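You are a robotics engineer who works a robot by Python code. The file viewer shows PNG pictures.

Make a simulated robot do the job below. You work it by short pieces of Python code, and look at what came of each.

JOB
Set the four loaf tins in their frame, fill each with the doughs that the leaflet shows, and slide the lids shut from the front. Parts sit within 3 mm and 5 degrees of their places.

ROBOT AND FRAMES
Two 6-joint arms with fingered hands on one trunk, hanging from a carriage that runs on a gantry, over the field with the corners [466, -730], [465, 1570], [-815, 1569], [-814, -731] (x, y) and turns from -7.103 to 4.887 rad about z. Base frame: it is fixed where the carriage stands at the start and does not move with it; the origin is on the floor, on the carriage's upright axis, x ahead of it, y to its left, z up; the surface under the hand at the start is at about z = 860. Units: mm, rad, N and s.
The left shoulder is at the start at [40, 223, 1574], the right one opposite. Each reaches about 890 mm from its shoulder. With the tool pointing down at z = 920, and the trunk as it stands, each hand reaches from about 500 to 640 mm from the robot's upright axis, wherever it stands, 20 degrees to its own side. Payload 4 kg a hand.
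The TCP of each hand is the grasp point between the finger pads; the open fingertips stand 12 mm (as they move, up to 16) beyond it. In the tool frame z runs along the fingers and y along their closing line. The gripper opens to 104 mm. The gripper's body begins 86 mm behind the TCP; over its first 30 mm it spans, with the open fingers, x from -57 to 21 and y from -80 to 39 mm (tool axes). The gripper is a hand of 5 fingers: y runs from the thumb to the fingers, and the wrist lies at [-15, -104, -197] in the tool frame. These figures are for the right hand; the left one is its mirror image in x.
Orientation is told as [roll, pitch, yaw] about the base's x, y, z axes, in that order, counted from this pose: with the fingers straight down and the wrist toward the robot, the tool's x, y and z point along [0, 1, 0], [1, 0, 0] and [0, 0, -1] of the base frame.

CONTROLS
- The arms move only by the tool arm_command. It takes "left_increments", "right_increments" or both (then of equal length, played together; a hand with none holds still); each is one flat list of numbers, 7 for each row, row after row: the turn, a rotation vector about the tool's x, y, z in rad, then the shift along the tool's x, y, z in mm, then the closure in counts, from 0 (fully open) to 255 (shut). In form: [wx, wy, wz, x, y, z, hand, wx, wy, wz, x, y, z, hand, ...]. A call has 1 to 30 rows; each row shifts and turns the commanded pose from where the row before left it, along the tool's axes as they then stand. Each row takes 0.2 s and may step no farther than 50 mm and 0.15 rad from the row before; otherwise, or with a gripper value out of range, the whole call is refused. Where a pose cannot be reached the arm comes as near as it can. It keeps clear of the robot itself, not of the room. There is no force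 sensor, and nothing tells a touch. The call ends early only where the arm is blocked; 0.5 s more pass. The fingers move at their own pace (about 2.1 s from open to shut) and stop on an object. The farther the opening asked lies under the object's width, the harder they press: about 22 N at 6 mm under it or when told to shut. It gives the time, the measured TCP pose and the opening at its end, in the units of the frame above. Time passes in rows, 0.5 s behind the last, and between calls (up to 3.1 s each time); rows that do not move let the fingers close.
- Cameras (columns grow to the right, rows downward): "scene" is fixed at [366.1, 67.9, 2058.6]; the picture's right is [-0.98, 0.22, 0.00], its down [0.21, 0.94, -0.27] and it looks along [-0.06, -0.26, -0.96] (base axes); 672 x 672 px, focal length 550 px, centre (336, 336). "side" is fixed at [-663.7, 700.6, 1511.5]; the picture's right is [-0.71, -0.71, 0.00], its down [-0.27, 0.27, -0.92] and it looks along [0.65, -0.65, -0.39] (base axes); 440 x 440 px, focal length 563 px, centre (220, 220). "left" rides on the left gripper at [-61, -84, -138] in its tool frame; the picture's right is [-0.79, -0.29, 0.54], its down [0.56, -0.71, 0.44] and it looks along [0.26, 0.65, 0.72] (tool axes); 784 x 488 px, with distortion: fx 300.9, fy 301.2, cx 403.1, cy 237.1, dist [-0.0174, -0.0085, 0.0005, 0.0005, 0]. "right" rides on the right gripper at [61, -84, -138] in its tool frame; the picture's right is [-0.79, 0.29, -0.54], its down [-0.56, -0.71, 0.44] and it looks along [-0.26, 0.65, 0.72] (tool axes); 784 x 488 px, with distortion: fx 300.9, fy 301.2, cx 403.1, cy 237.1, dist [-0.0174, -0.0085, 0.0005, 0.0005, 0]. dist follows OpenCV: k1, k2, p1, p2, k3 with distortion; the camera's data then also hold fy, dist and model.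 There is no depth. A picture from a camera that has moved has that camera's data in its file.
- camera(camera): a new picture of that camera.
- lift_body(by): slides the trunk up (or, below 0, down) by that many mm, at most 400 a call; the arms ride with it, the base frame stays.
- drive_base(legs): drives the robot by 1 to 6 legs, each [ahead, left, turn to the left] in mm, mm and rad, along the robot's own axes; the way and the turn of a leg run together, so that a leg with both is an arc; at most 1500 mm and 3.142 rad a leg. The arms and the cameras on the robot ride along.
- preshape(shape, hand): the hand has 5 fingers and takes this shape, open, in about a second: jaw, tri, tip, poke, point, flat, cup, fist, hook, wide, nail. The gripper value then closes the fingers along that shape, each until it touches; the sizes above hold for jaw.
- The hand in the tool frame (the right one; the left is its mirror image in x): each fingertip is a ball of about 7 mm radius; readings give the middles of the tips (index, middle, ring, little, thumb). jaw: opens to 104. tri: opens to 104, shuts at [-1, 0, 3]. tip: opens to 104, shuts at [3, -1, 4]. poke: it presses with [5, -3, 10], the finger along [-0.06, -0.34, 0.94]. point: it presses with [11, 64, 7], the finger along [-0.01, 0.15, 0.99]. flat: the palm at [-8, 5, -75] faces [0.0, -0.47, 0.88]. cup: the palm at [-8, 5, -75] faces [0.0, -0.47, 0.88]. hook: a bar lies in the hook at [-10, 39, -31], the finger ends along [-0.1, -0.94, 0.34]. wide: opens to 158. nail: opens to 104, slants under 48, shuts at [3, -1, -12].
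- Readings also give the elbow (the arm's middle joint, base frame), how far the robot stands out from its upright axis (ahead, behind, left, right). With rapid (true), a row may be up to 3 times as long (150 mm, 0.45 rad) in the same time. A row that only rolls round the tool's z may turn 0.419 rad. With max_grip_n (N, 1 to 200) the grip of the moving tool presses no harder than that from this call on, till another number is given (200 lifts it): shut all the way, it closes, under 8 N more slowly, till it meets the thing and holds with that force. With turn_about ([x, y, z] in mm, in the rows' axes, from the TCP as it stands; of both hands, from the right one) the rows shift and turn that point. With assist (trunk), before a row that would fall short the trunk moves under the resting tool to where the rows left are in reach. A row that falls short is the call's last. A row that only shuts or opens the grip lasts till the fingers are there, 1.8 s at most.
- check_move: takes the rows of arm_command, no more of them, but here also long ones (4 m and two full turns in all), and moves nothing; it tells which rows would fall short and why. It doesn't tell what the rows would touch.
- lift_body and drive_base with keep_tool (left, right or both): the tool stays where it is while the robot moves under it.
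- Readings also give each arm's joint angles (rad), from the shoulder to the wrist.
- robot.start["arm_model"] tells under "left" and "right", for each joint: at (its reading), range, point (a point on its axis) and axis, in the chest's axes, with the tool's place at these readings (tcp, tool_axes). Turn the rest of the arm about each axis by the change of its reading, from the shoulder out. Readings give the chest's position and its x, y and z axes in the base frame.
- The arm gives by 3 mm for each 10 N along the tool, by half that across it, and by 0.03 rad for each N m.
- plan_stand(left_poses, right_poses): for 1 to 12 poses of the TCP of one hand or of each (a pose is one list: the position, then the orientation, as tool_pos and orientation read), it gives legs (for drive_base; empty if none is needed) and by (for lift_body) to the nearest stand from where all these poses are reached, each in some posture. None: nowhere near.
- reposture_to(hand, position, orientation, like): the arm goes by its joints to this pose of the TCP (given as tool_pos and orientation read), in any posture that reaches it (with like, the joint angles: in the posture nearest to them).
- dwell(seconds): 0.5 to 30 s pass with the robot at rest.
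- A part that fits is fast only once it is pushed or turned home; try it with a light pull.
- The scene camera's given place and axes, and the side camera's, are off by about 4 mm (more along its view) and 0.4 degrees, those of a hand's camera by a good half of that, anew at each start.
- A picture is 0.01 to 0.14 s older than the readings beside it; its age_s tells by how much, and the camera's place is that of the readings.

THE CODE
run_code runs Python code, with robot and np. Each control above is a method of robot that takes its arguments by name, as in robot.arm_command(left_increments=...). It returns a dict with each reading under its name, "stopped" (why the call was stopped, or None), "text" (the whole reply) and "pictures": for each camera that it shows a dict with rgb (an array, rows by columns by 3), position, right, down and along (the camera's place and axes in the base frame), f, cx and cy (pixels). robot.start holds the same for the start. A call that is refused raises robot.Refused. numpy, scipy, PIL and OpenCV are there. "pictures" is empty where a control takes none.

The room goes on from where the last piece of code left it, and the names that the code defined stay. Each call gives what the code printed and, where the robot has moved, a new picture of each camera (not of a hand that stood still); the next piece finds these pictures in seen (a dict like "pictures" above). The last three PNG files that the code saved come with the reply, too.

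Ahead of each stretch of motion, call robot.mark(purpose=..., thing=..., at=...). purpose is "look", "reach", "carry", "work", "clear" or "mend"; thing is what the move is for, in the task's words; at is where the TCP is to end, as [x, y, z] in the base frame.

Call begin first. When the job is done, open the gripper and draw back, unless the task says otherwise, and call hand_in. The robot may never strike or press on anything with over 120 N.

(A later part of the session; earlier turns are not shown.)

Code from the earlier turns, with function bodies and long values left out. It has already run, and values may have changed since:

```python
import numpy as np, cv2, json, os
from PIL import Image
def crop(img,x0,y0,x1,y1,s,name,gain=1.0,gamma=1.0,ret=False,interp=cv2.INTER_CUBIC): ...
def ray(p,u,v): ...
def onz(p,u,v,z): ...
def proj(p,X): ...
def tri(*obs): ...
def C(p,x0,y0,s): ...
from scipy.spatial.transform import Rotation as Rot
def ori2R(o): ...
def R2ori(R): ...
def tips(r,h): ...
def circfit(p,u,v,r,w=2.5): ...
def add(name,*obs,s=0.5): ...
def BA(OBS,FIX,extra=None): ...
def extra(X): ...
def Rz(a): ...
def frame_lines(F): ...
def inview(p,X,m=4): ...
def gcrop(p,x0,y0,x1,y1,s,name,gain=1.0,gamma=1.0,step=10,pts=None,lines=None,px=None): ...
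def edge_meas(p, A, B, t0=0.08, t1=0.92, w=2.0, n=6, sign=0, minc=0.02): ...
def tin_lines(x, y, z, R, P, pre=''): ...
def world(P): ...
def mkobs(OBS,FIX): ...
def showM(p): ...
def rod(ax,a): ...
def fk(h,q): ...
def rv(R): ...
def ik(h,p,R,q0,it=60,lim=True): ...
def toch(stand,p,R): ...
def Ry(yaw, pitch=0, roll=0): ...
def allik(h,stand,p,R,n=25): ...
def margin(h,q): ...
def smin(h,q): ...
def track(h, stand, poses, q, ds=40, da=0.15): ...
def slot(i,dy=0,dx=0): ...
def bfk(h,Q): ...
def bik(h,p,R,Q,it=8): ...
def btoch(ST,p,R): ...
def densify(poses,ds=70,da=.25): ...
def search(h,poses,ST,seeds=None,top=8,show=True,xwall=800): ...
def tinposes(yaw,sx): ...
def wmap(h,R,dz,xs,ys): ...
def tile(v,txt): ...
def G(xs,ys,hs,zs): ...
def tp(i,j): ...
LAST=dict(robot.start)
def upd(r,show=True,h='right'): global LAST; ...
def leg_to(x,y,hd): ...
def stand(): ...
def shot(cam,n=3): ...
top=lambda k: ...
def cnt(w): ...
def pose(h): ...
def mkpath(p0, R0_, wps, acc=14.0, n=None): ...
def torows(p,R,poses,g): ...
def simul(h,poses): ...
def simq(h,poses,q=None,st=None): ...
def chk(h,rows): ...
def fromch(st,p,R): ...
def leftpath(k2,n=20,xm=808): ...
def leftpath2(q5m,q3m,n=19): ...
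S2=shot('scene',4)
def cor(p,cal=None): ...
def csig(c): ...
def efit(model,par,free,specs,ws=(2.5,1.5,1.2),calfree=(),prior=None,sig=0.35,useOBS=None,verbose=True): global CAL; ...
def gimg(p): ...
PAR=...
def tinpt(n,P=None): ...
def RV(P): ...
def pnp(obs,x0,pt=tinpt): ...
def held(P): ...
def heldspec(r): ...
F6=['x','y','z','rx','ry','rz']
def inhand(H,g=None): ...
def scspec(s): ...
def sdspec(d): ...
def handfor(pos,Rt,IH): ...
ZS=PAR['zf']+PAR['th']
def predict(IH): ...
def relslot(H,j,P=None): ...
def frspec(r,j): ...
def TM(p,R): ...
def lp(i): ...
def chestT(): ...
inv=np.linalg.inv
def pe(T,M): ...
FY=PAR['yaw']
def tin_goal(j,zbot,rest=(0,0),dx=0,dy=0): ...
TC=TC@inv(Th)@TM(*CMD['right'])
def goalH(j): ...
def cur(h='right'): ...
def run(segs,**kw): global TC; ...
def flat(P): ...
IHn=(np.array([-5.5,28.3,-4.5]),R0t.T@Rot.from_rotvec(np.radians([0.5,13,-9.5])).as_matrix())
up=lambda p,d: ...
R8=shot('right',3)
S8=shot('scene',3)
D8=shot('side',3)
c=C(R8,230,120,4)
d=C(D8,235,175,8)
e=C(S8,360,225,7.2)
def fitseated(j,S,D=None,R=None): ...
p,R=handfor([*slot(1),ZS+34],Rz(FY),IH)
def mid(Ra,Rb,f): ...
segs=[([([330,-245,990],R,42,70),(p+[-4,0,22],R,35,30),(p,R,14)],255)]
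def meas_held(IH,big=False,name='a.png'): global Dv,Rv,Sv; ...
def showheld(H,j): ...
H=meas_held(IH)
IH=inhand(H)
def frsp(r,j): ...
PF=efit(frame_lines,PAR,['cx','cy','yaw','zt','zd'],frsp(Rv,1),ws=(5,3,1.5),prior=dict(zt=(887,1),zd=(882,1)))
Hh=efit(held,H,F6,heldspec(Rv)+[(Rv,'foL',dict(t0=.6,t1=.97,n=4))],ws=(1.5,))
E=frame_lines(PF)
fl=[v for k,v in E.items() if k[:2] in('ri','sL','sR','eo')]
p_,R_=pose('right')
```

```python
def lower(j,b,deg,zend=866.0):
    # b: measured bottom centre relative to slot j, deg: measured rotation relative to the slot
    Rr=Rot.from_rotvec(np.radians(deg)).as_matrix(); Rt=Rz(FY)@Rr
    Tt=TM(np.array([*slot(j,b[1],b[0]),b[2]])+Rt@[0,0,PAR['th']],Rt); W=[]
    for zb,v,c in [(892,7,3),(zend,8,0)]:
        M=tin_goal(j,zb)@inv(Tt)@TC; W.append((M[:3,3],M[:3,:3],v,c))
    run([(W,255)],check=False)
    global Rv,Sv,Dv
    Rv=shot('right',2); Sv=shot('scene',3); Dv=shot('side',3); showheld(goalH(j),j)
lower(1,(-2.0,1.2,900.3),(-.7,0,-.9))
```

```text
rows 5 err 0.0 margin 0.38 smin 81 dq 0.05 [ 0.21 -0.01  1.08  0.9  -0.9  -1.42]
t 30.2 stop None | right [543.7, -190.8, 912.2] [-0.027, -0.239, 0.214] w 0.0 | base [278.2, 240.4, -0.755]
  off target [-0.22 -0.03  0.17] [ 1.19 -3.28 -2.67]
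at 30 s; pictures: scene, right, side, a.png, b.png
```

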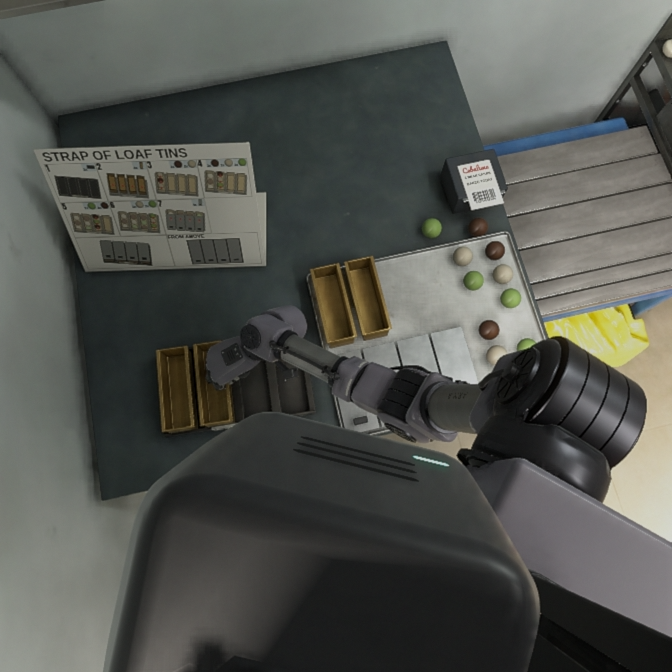

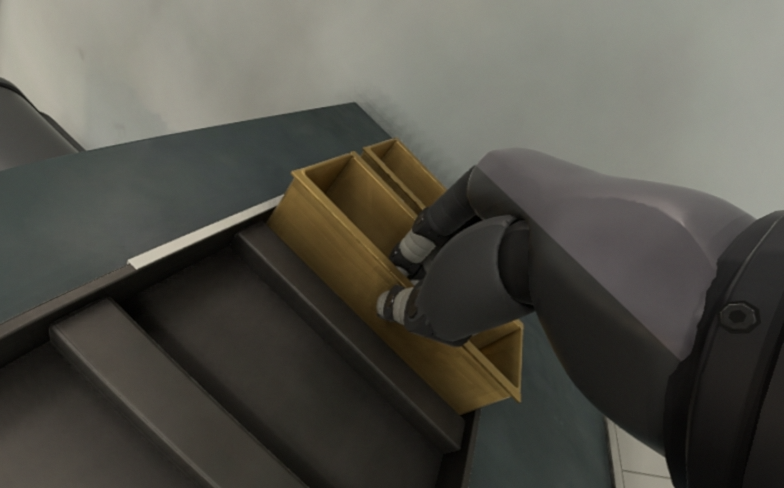

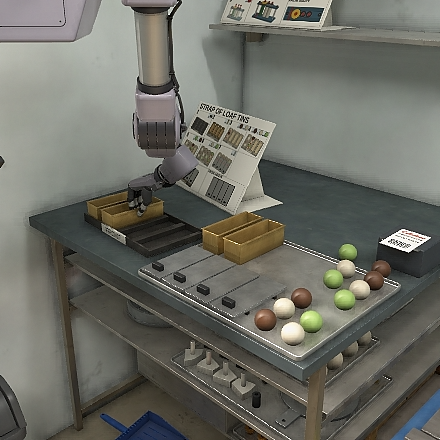

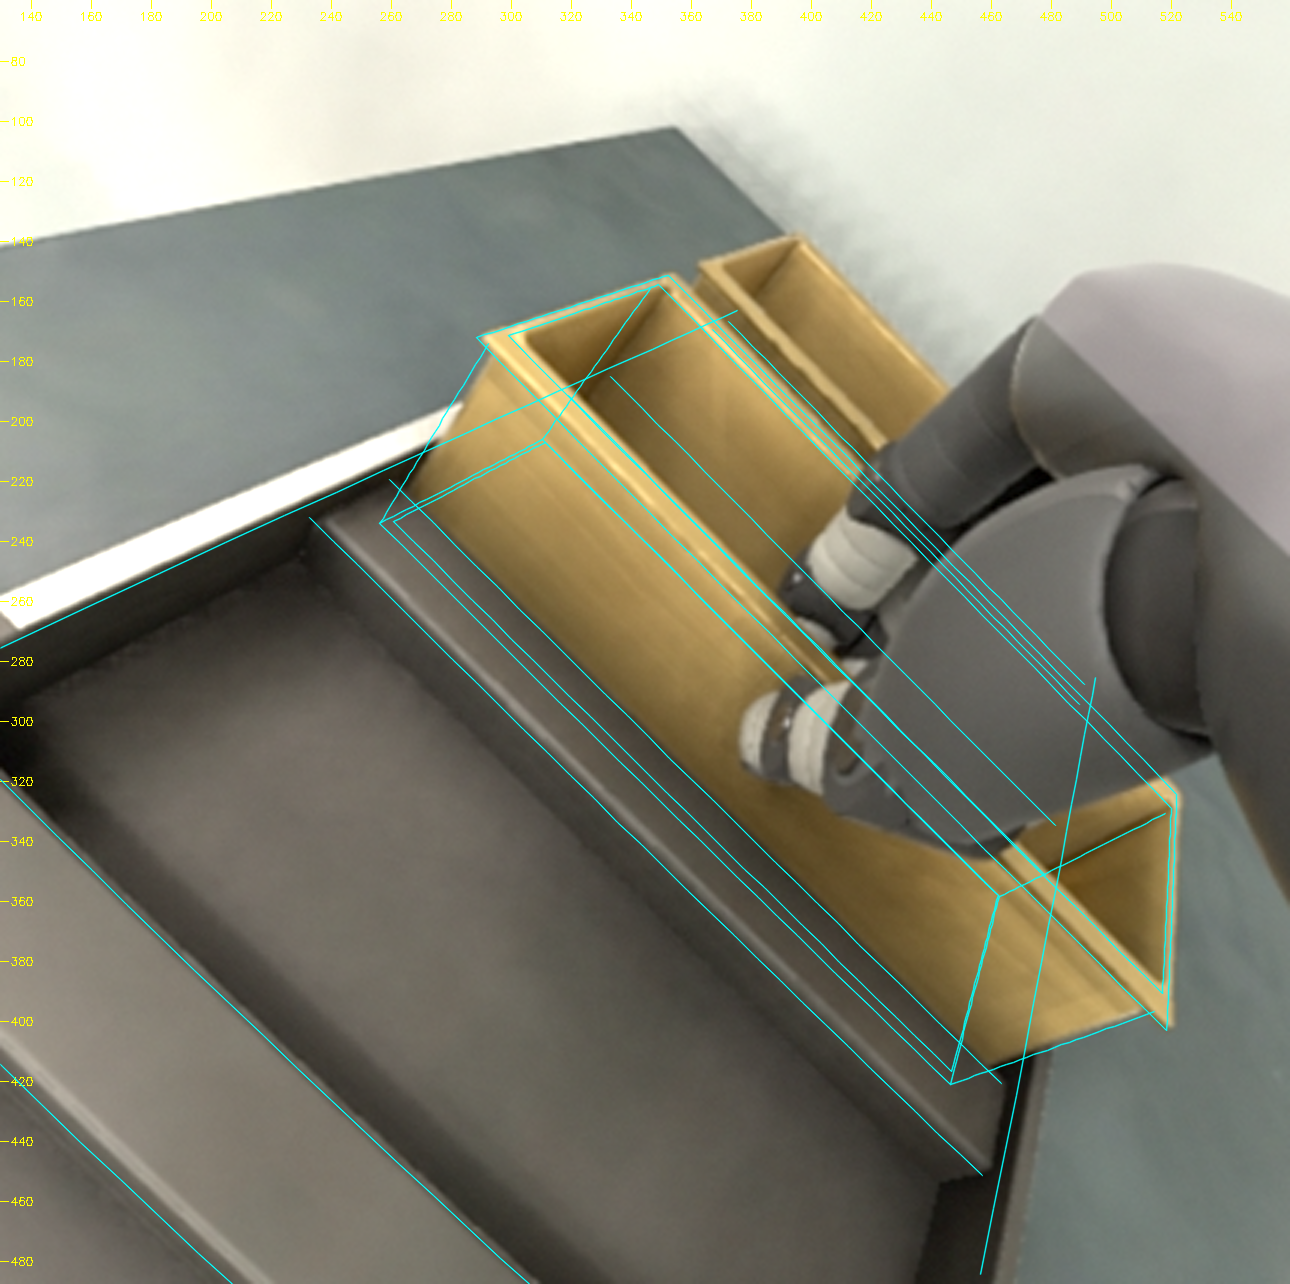

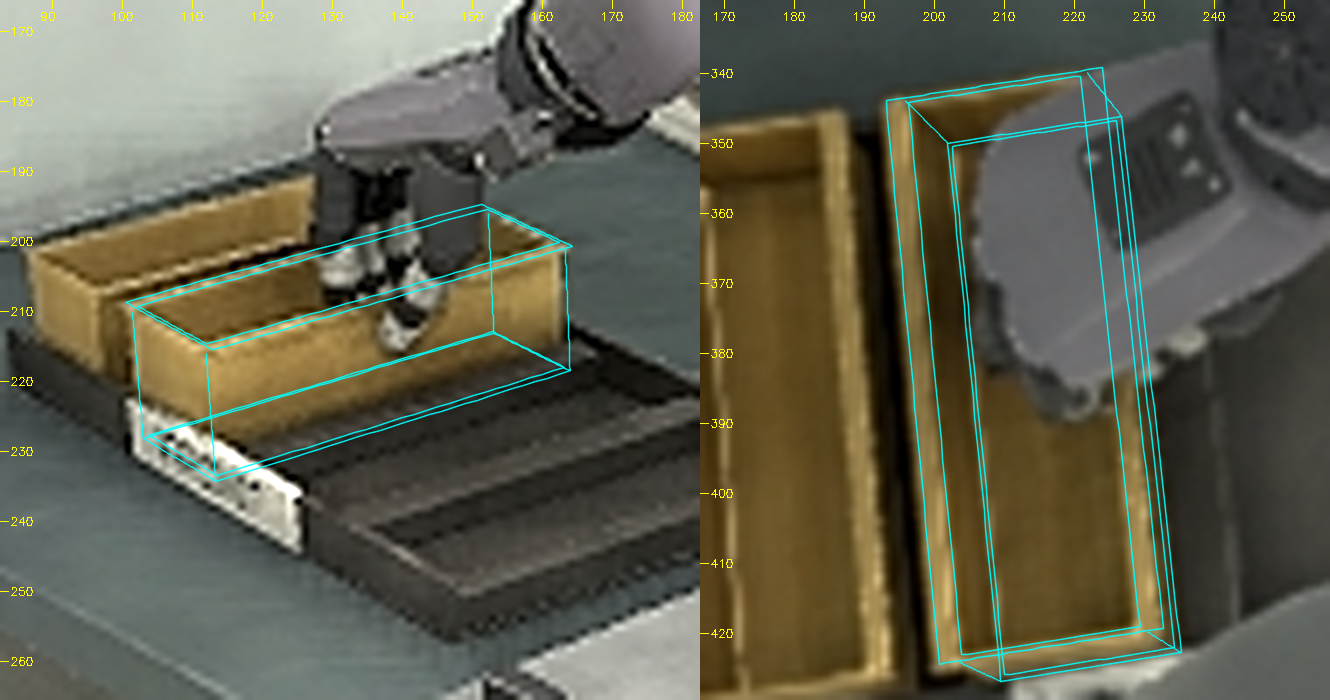

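```python
def fetch_tin(i,j,x):
    global H,IH
    p,R=cur()
    robot.mark(purpose='clear',thing='loaf tin',at=p.round(1).tolist())
    run([(1,cnt(26))],check=False,show=False)
    pk,Rk=handfor([x-1.0,PAR['ty']+.5,PAR['tz']],np.eye(3),IHn)
    robot.mark(purpose='reach',thing='loaf tin',at=pk.round(1).tolist())
    segs=[([(up(p,50),R,25,28),(up(pk,52),Rk,45,28),(pk,Rk,14)],cnt(26)),(1,255)]
    run(segs)
    print(LAST['right_fingertips'])
    p,R=handfor([*slot(j),ZS+34],Rz(FY),IH)
    robot.mark(purpose='carry',thing='loaf tin',at=up(p,-35).round(1).tolist())
    if i>0: W=[(up(pk,82),Rk,25,12),([335,-235,988],R,42,50),(p+[-4,0,22],R,35,25),(p,R,14)]
    else: W=[(up(pk,50),Rk,25,20),(p+[-12,0,18],R,35,25),(p,R,14)]
    run([(W,255)])
    H=meas_held(IH,True); IH=inhand(H); relslot(H,j); showheld(H,j)
fetch_tin(1,2,209.6)
```

```text
rows 1 err 0.0 margin 0.39 smin 81 dq 0.01 [ 0.21 -0.01  1.08  0.9  -0.9  -1.42]
rows 15 err 0.0 margin 0.39 smin 57 dq 0.16 [-0.1   0.68  0.96  1.85 -1.06 -1.92]
t 36.8 stop None | right [181.5, -305.7, 911.7] [-0.028, -0.224, 0.174] w 0.0 | base [278.2, 240.4, -0.755]
  off target [-0.03  1.54  0.25] [-0.18  1.08  4.31]
[[5.0, 7.0, 3.5], [-9.6, 4.1, 2.4], [-25.5, 1.8, 1.5], [-43.4, 1.6, -12.6], [-0.3, -6.8, 2.1]]
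rows 14 err 0.0 margin 0.51 smin 63 dq 0.16 [-0.05  0.1   1.48  0.94 -1.01 -1.29]
t 40.0 stop None | right [463.6, -183.4, 946.3] [-0.033, -0.234, 0.215] w 0.0 | base [278.2, 240.4, -0.755]
  off target [ 0.81  1.71 -0.84] [-3.37  0.92  2.27]
n 34 rms 0.39 med 0.16
{'x': (493.5, 0.2), 'y': (-188.1, 0.2), 'z': (957.8, 0.2), 'rx': (0.009, 0.0035), 'ry': (0.0935, 0.0069), 'rz': (0.0005, 0.0053)}
in hand [-11.1   30.14  -4.29] [  1.51  18.84 -12.07]
rim centre [  0.69   0.49 957.82] bottom centre [ -4.75   0.63 900.06] deg [0.33 5.37 4.03]
at 40 s; pictures: scene, right, side, a.png, b.png
```

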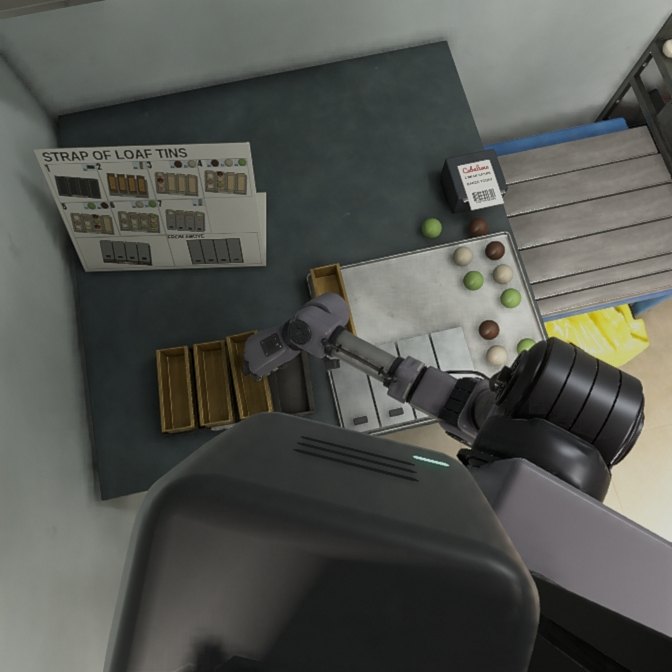

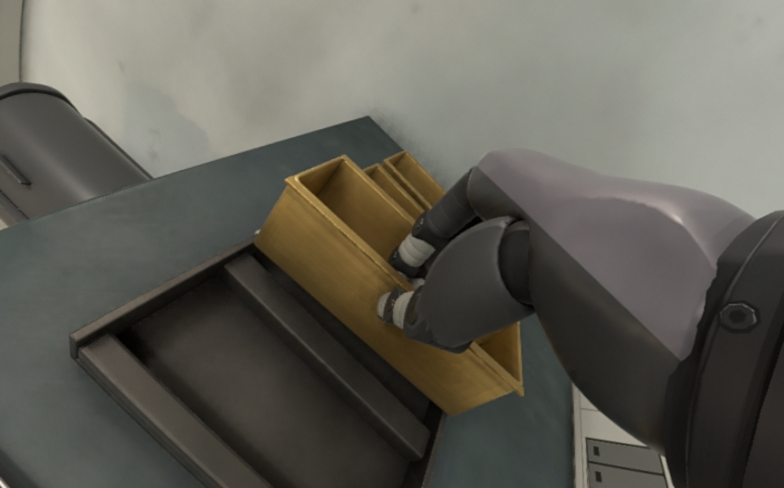

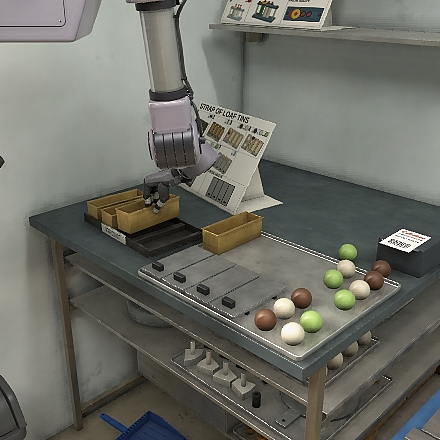

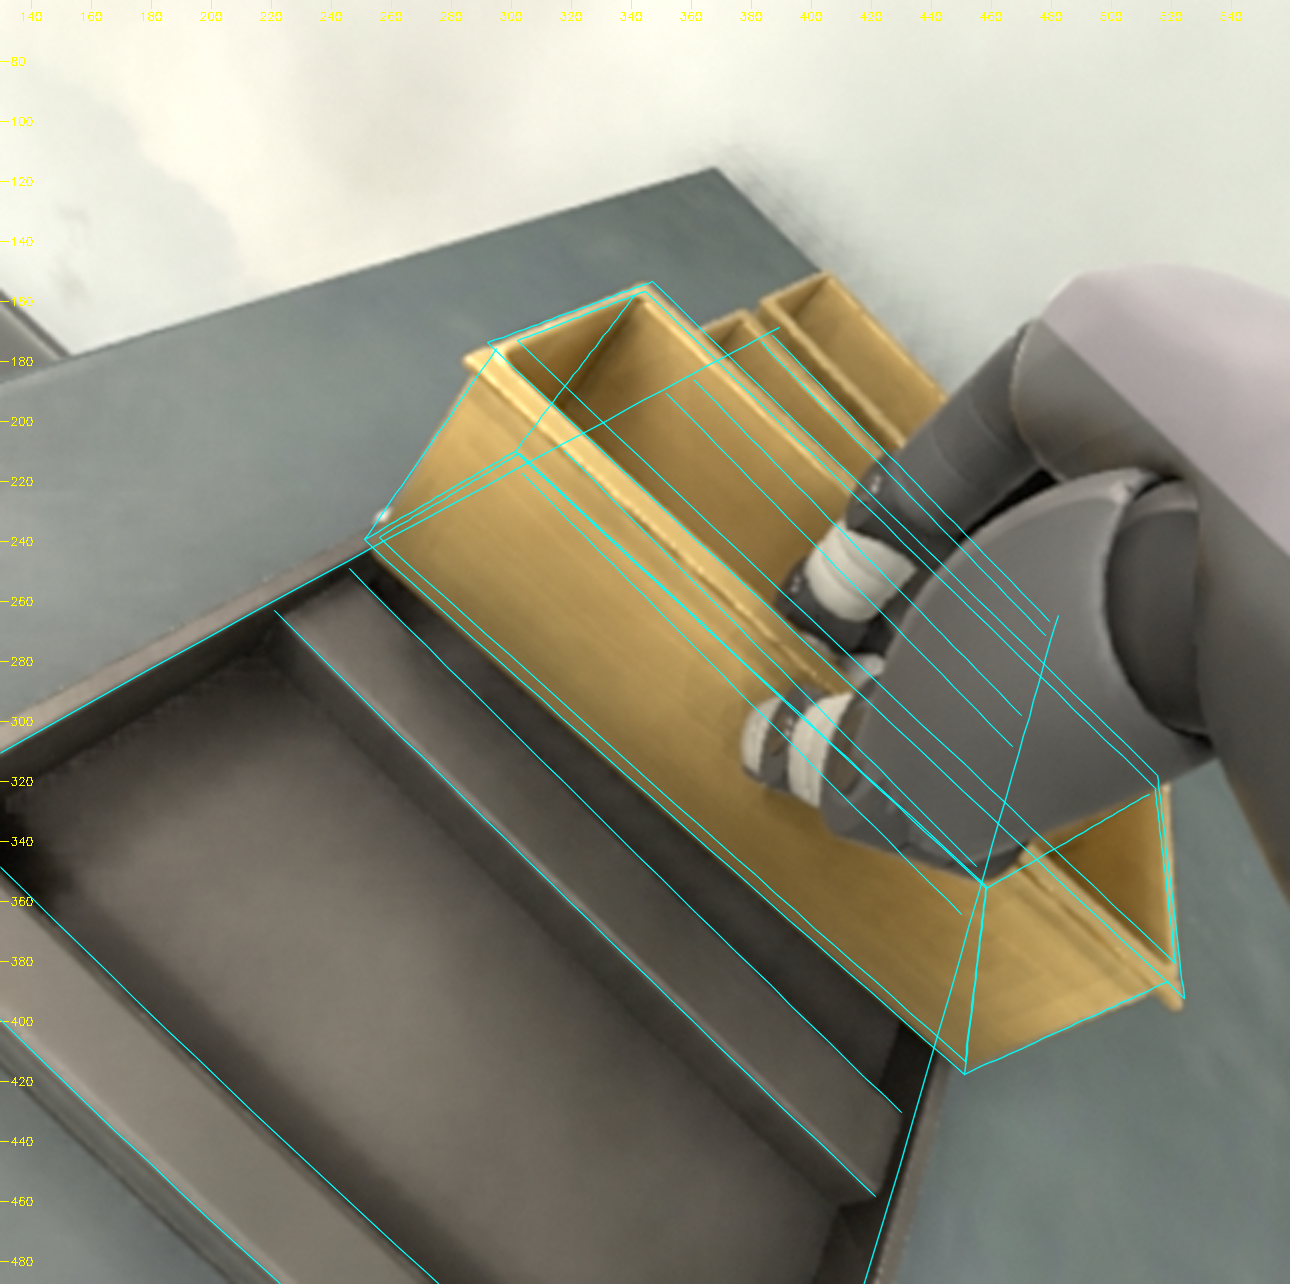

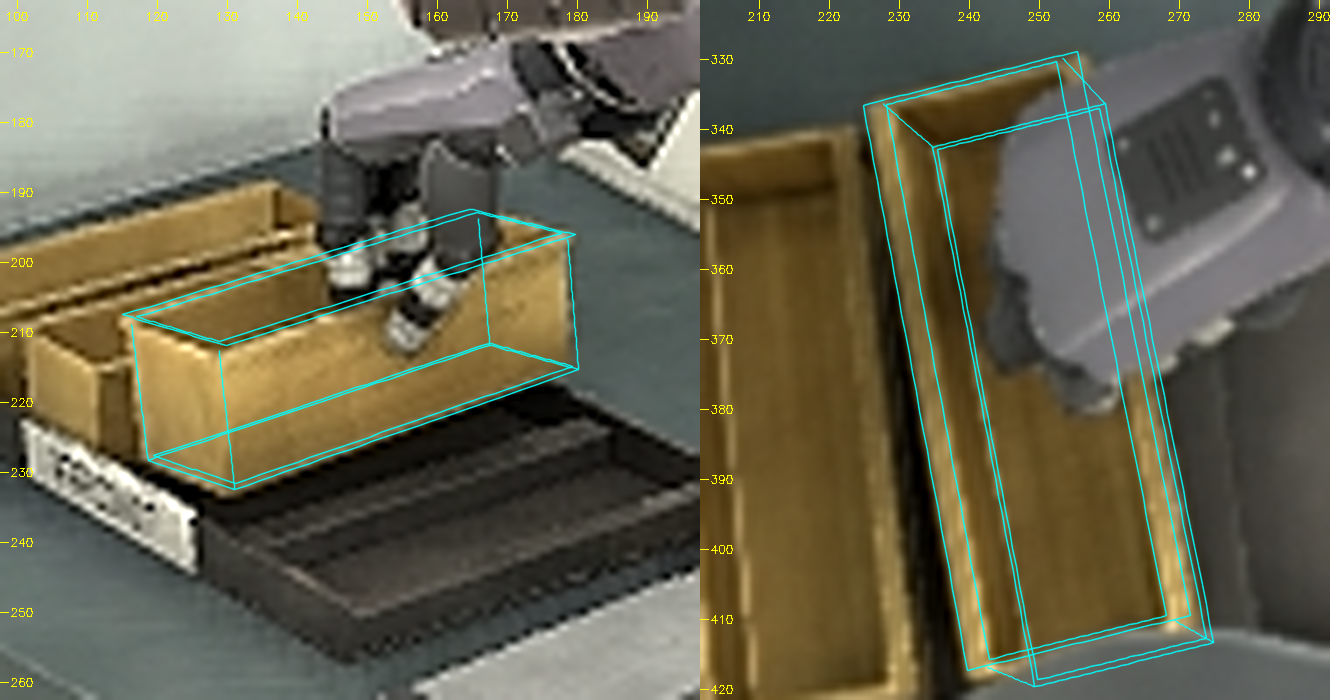

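```python
def refit(j,pts):
    global H,IH,PF
    c=C(Rv,130,60,3)
    H=pnp([(n,c(*uv)) for n,uv in pts.items()],[H[k] for k in F6])
    H=efit(held,H,F6,heldspec(Rv)+[(Rv,'foL',dict(t0=.6,t1=.97,n=4)),(Sv,'foL'),(Sv,'fiR',dict(t0=.62,t1=.93,n=3)),(Sv,'eoB',dict(t0=.3,n=2)),(Dv,'boR',dict(w=.8))],ws=(2,1.3)); IH=inhand(H); relslot(H,j)
    PF=efit(frame_lines,PAR,['cx','cy','yaw','zt','zd'],frsp(Rv,j),ws=(5,3,1.5),prior=dict(zt=(888,1),zd=(882,1))); relslot(H,j,PF); showheld(H,j)
refit(2,dict(FR=(461,360),FL=(645,283),BR=(1183,1011),FRb=(367,552),BRb=(962,1074)))
```

```text
pnp [ 490.79 -187.07  957.68] [-1.39  1.4  -0.77] res [ 0.1  0.3  0.2  0.1 -0.7 -0.  -0.5 -0.5  1.7  0.1]
n 49 rms 0.37 med 0.29
{'x': (492.0, 0.1), 'y': (-186.7, 0.2), 'z': (957.2, 0.1), 'rx': (-0.0241, 0.0029), 'ry': (0.0346, 0.002), 'rz': (-0.0139, 0.0032)}
in hand [-9.41 28.78 -4.02] [ -0.82  15.68 -12.67]
rim centre [ -0.97   1.75 957.18] bottom centre [ -2.88   0.23 899.23] deg [-1.45  1.93  3.22]
n 26 rms 0.4 med 0.32
{'cx': (532.8, 0.2), 'cy': (-191.4, 0.2), 'yaw': (-0.0655, 0.0016), 'zt': (889.0, 0.3), 'zd': (881.1, 0.3)}
rim centre [ -1.06   1.99 957.18] bottom centre [ -2.98   0.48 899.23] deg [-1.44  1.93  2.96]
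at 40 s; pictures: a.png, b.png
```

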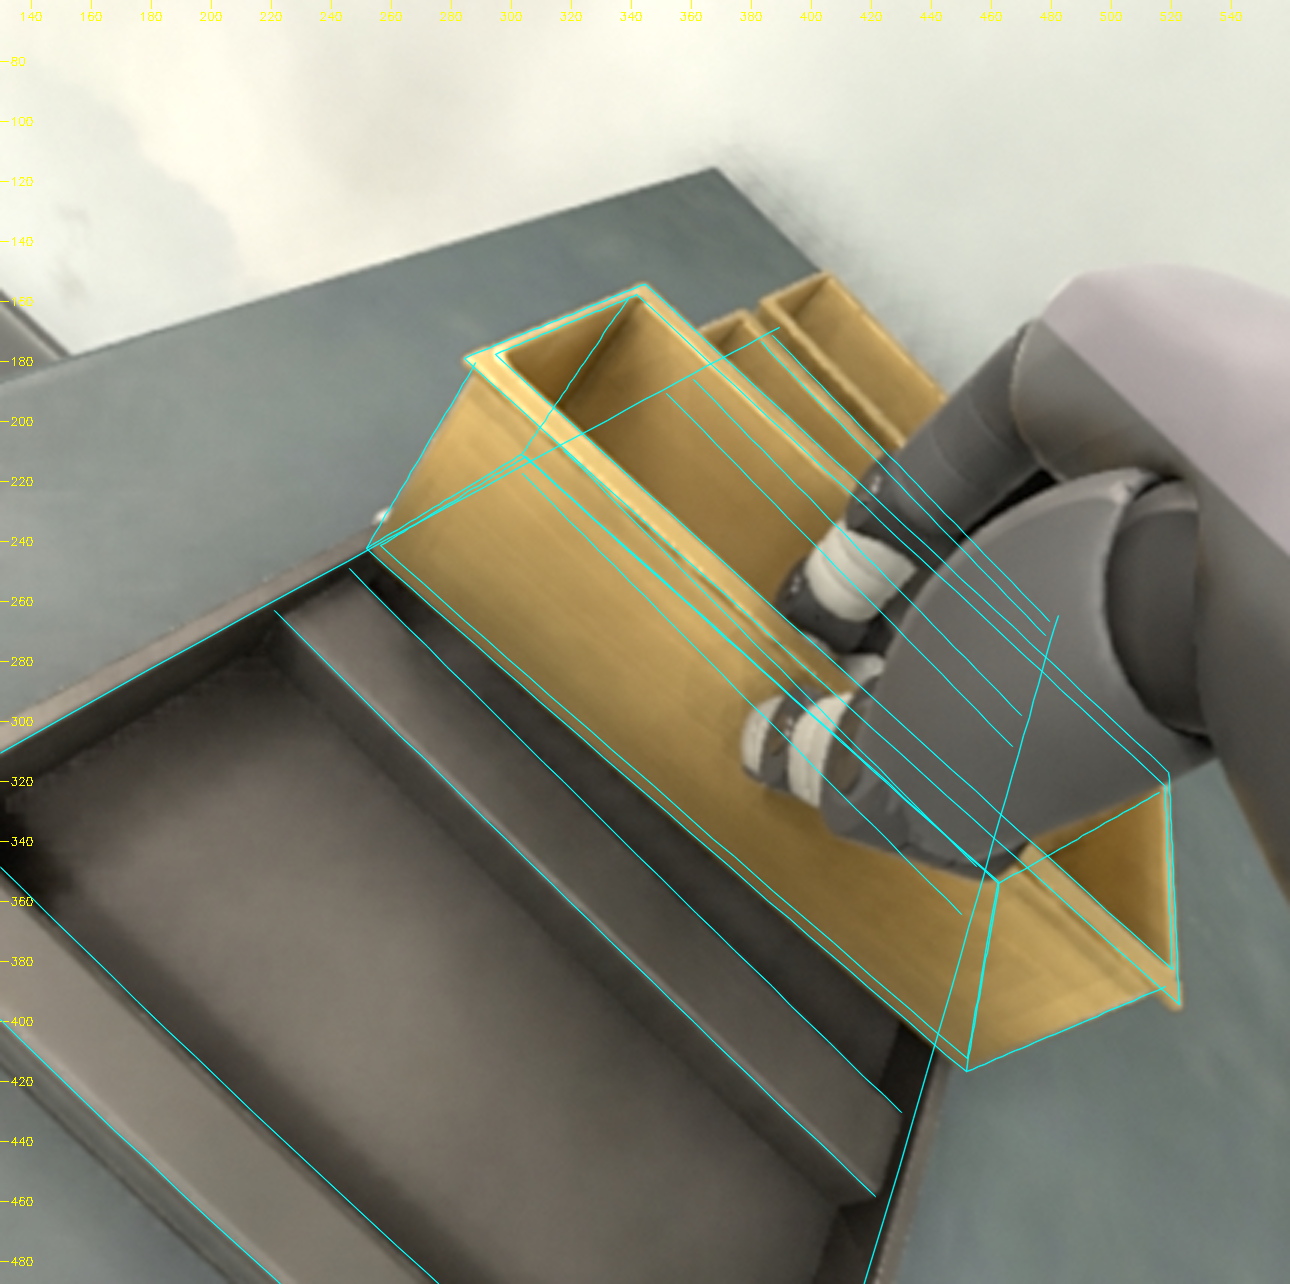

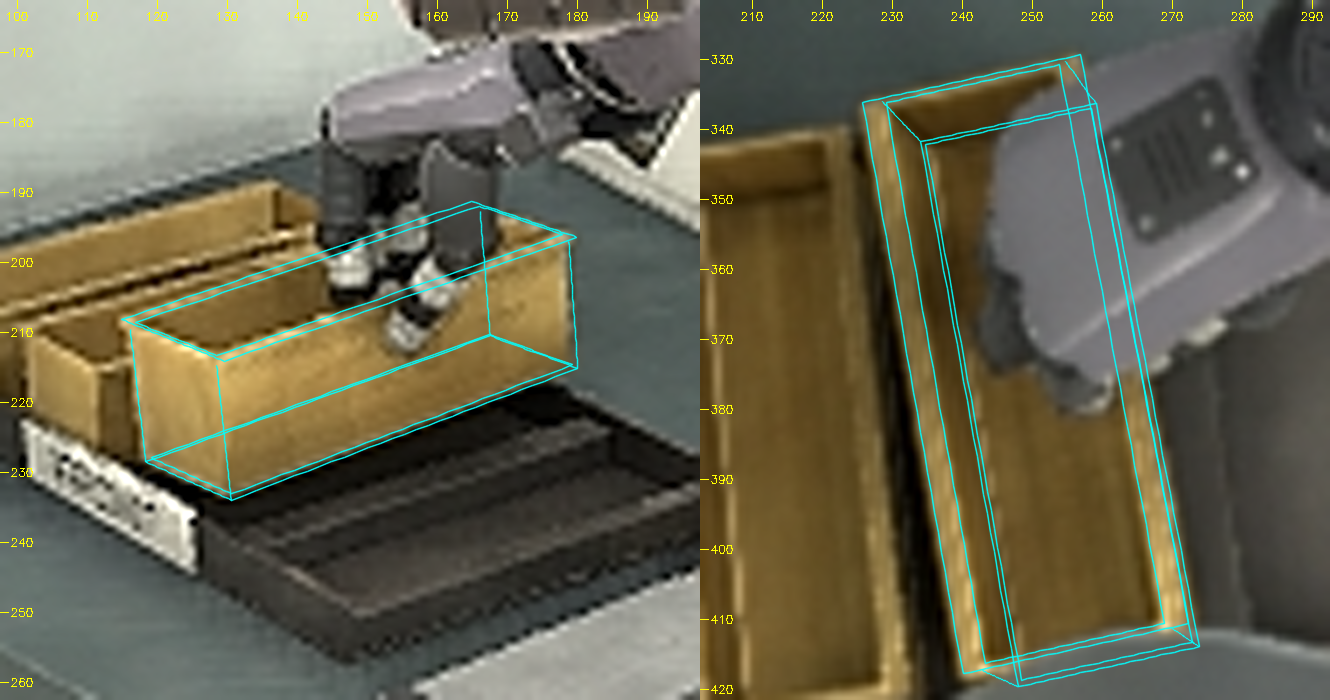

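```python
def showheld(H,j,small=False):
    E=frame_lines(PAR); fl=[v for k,v in E.items() if k[:2] in('ri','sL','sR','eo')]
    if not small: gcrop(cor(Rv),130,60,560,488,3,'a.png',1.6,.8,step=20,lines=list(held(H).values())+fl);
    u,v=proj(cor(Dv),[H['x'],H['y'],H['z']-20])[0].astype(int); u2,v2=proj(cor(Sv),[H['x'],H['y'],H['z']])[0].astype(int)
    a=gcrop(cor(Dv),u-50,v-45,u+50,v+55,7,None,1.5,lines=held(H).values()); b=gcrop(cor(Sv),u2-45,v2-50,u2+45,v2+50,7,None,1.8,lines=held(H).values()); Image.fromarray(np.hstack([a,b])).save('b.png')
def lower(j,b,deg,zend=866.0):
    global Rv,Sv,Dv
    Rr=Rot.from_rotvec(np.radians(deg)).as_matrix(); Rt=Rz(FY)@Rr
    Tt=TM(np.array([*slot(j,b[1],b[0]),b[2]])+Rt@[0,0,PAR['th']],Rt); W=[]
    for zb,v,c in [(893,7,3),(zend,8,0)]:
        M=tin_goal(j,zb)@inv(Tt)@TC; W.append((M[:3,3],M[:3,:3],v,c))
    run([(W,255)],check=False)
    Rv=shot('right',2); Sv=shot('scene',3); Dv=shot('side',3); showheld(goalH(j),j,True)
lower(2,(-2.8,.4,899.3),(-1.1,1.7,3.1))
```

```text
rows 7 err 0.0 margin 0.51 smin 89 dq 0.04 [-0.02  0.11  1.33  1.04 -0.9  -1.39]
t 41.7 stop None | right [464.7, -184.8, 921.6] [-0.021, -0.274, 0.156] w 0.0 | base [278.1, 240.5, -0.755]
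  off target [0.45 0.2  8.57] [-1.81 -5.2   0.27]
at 42 s; pictures: scene, right, side, b.png
```

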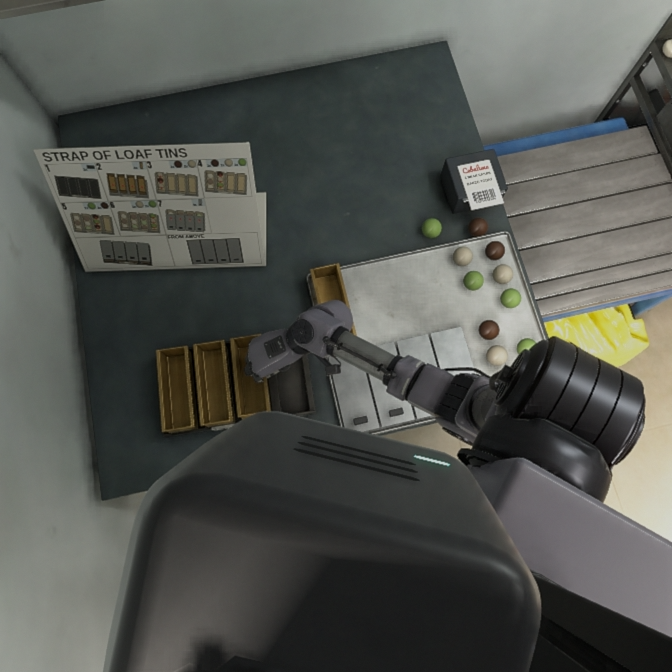

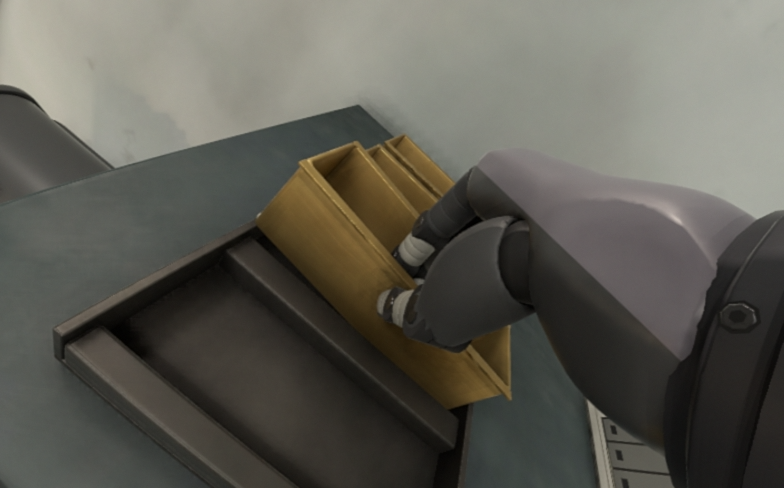

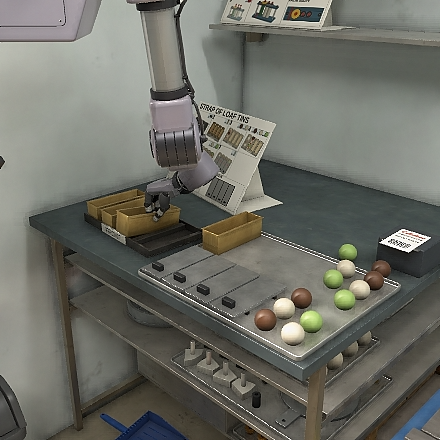

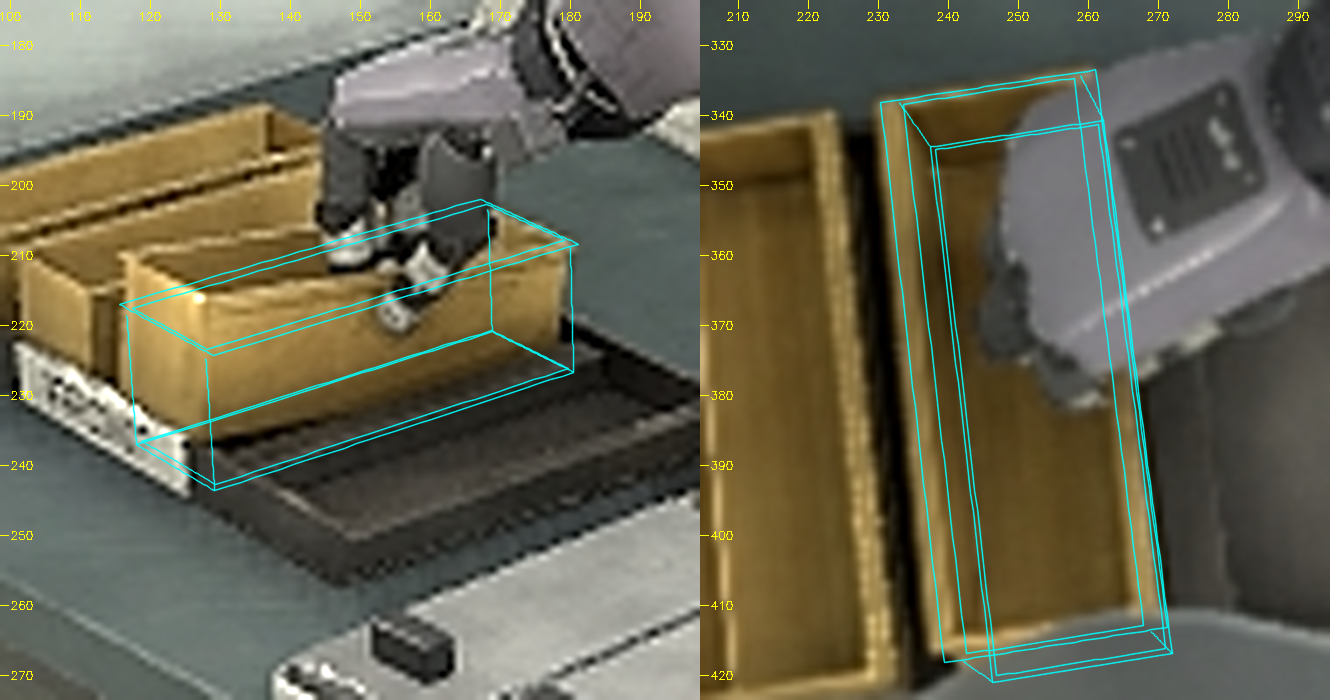

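```python
gcrop(Rv,200,110,540,470,4,'a.png',1.8,.8,step=20);
gcrop(Rv,215,185,315,275,12,'b.png',2.5,.8,step=10);
gcrop(Rv,410,360,520,470,11,'c.png',2.5,.8,step=10);
print(LAST['right_fingertips'])
```

```text
[[5.0, 7.0, 3.5], [-9.6, 4.1, 2.4], [-26.9, 2.7, 0.9], [-43.4, 1.6, -12.6], [1.5, -5.6, 1.4]]
at 42 s; pictures: a.png, b.png, c.png
```

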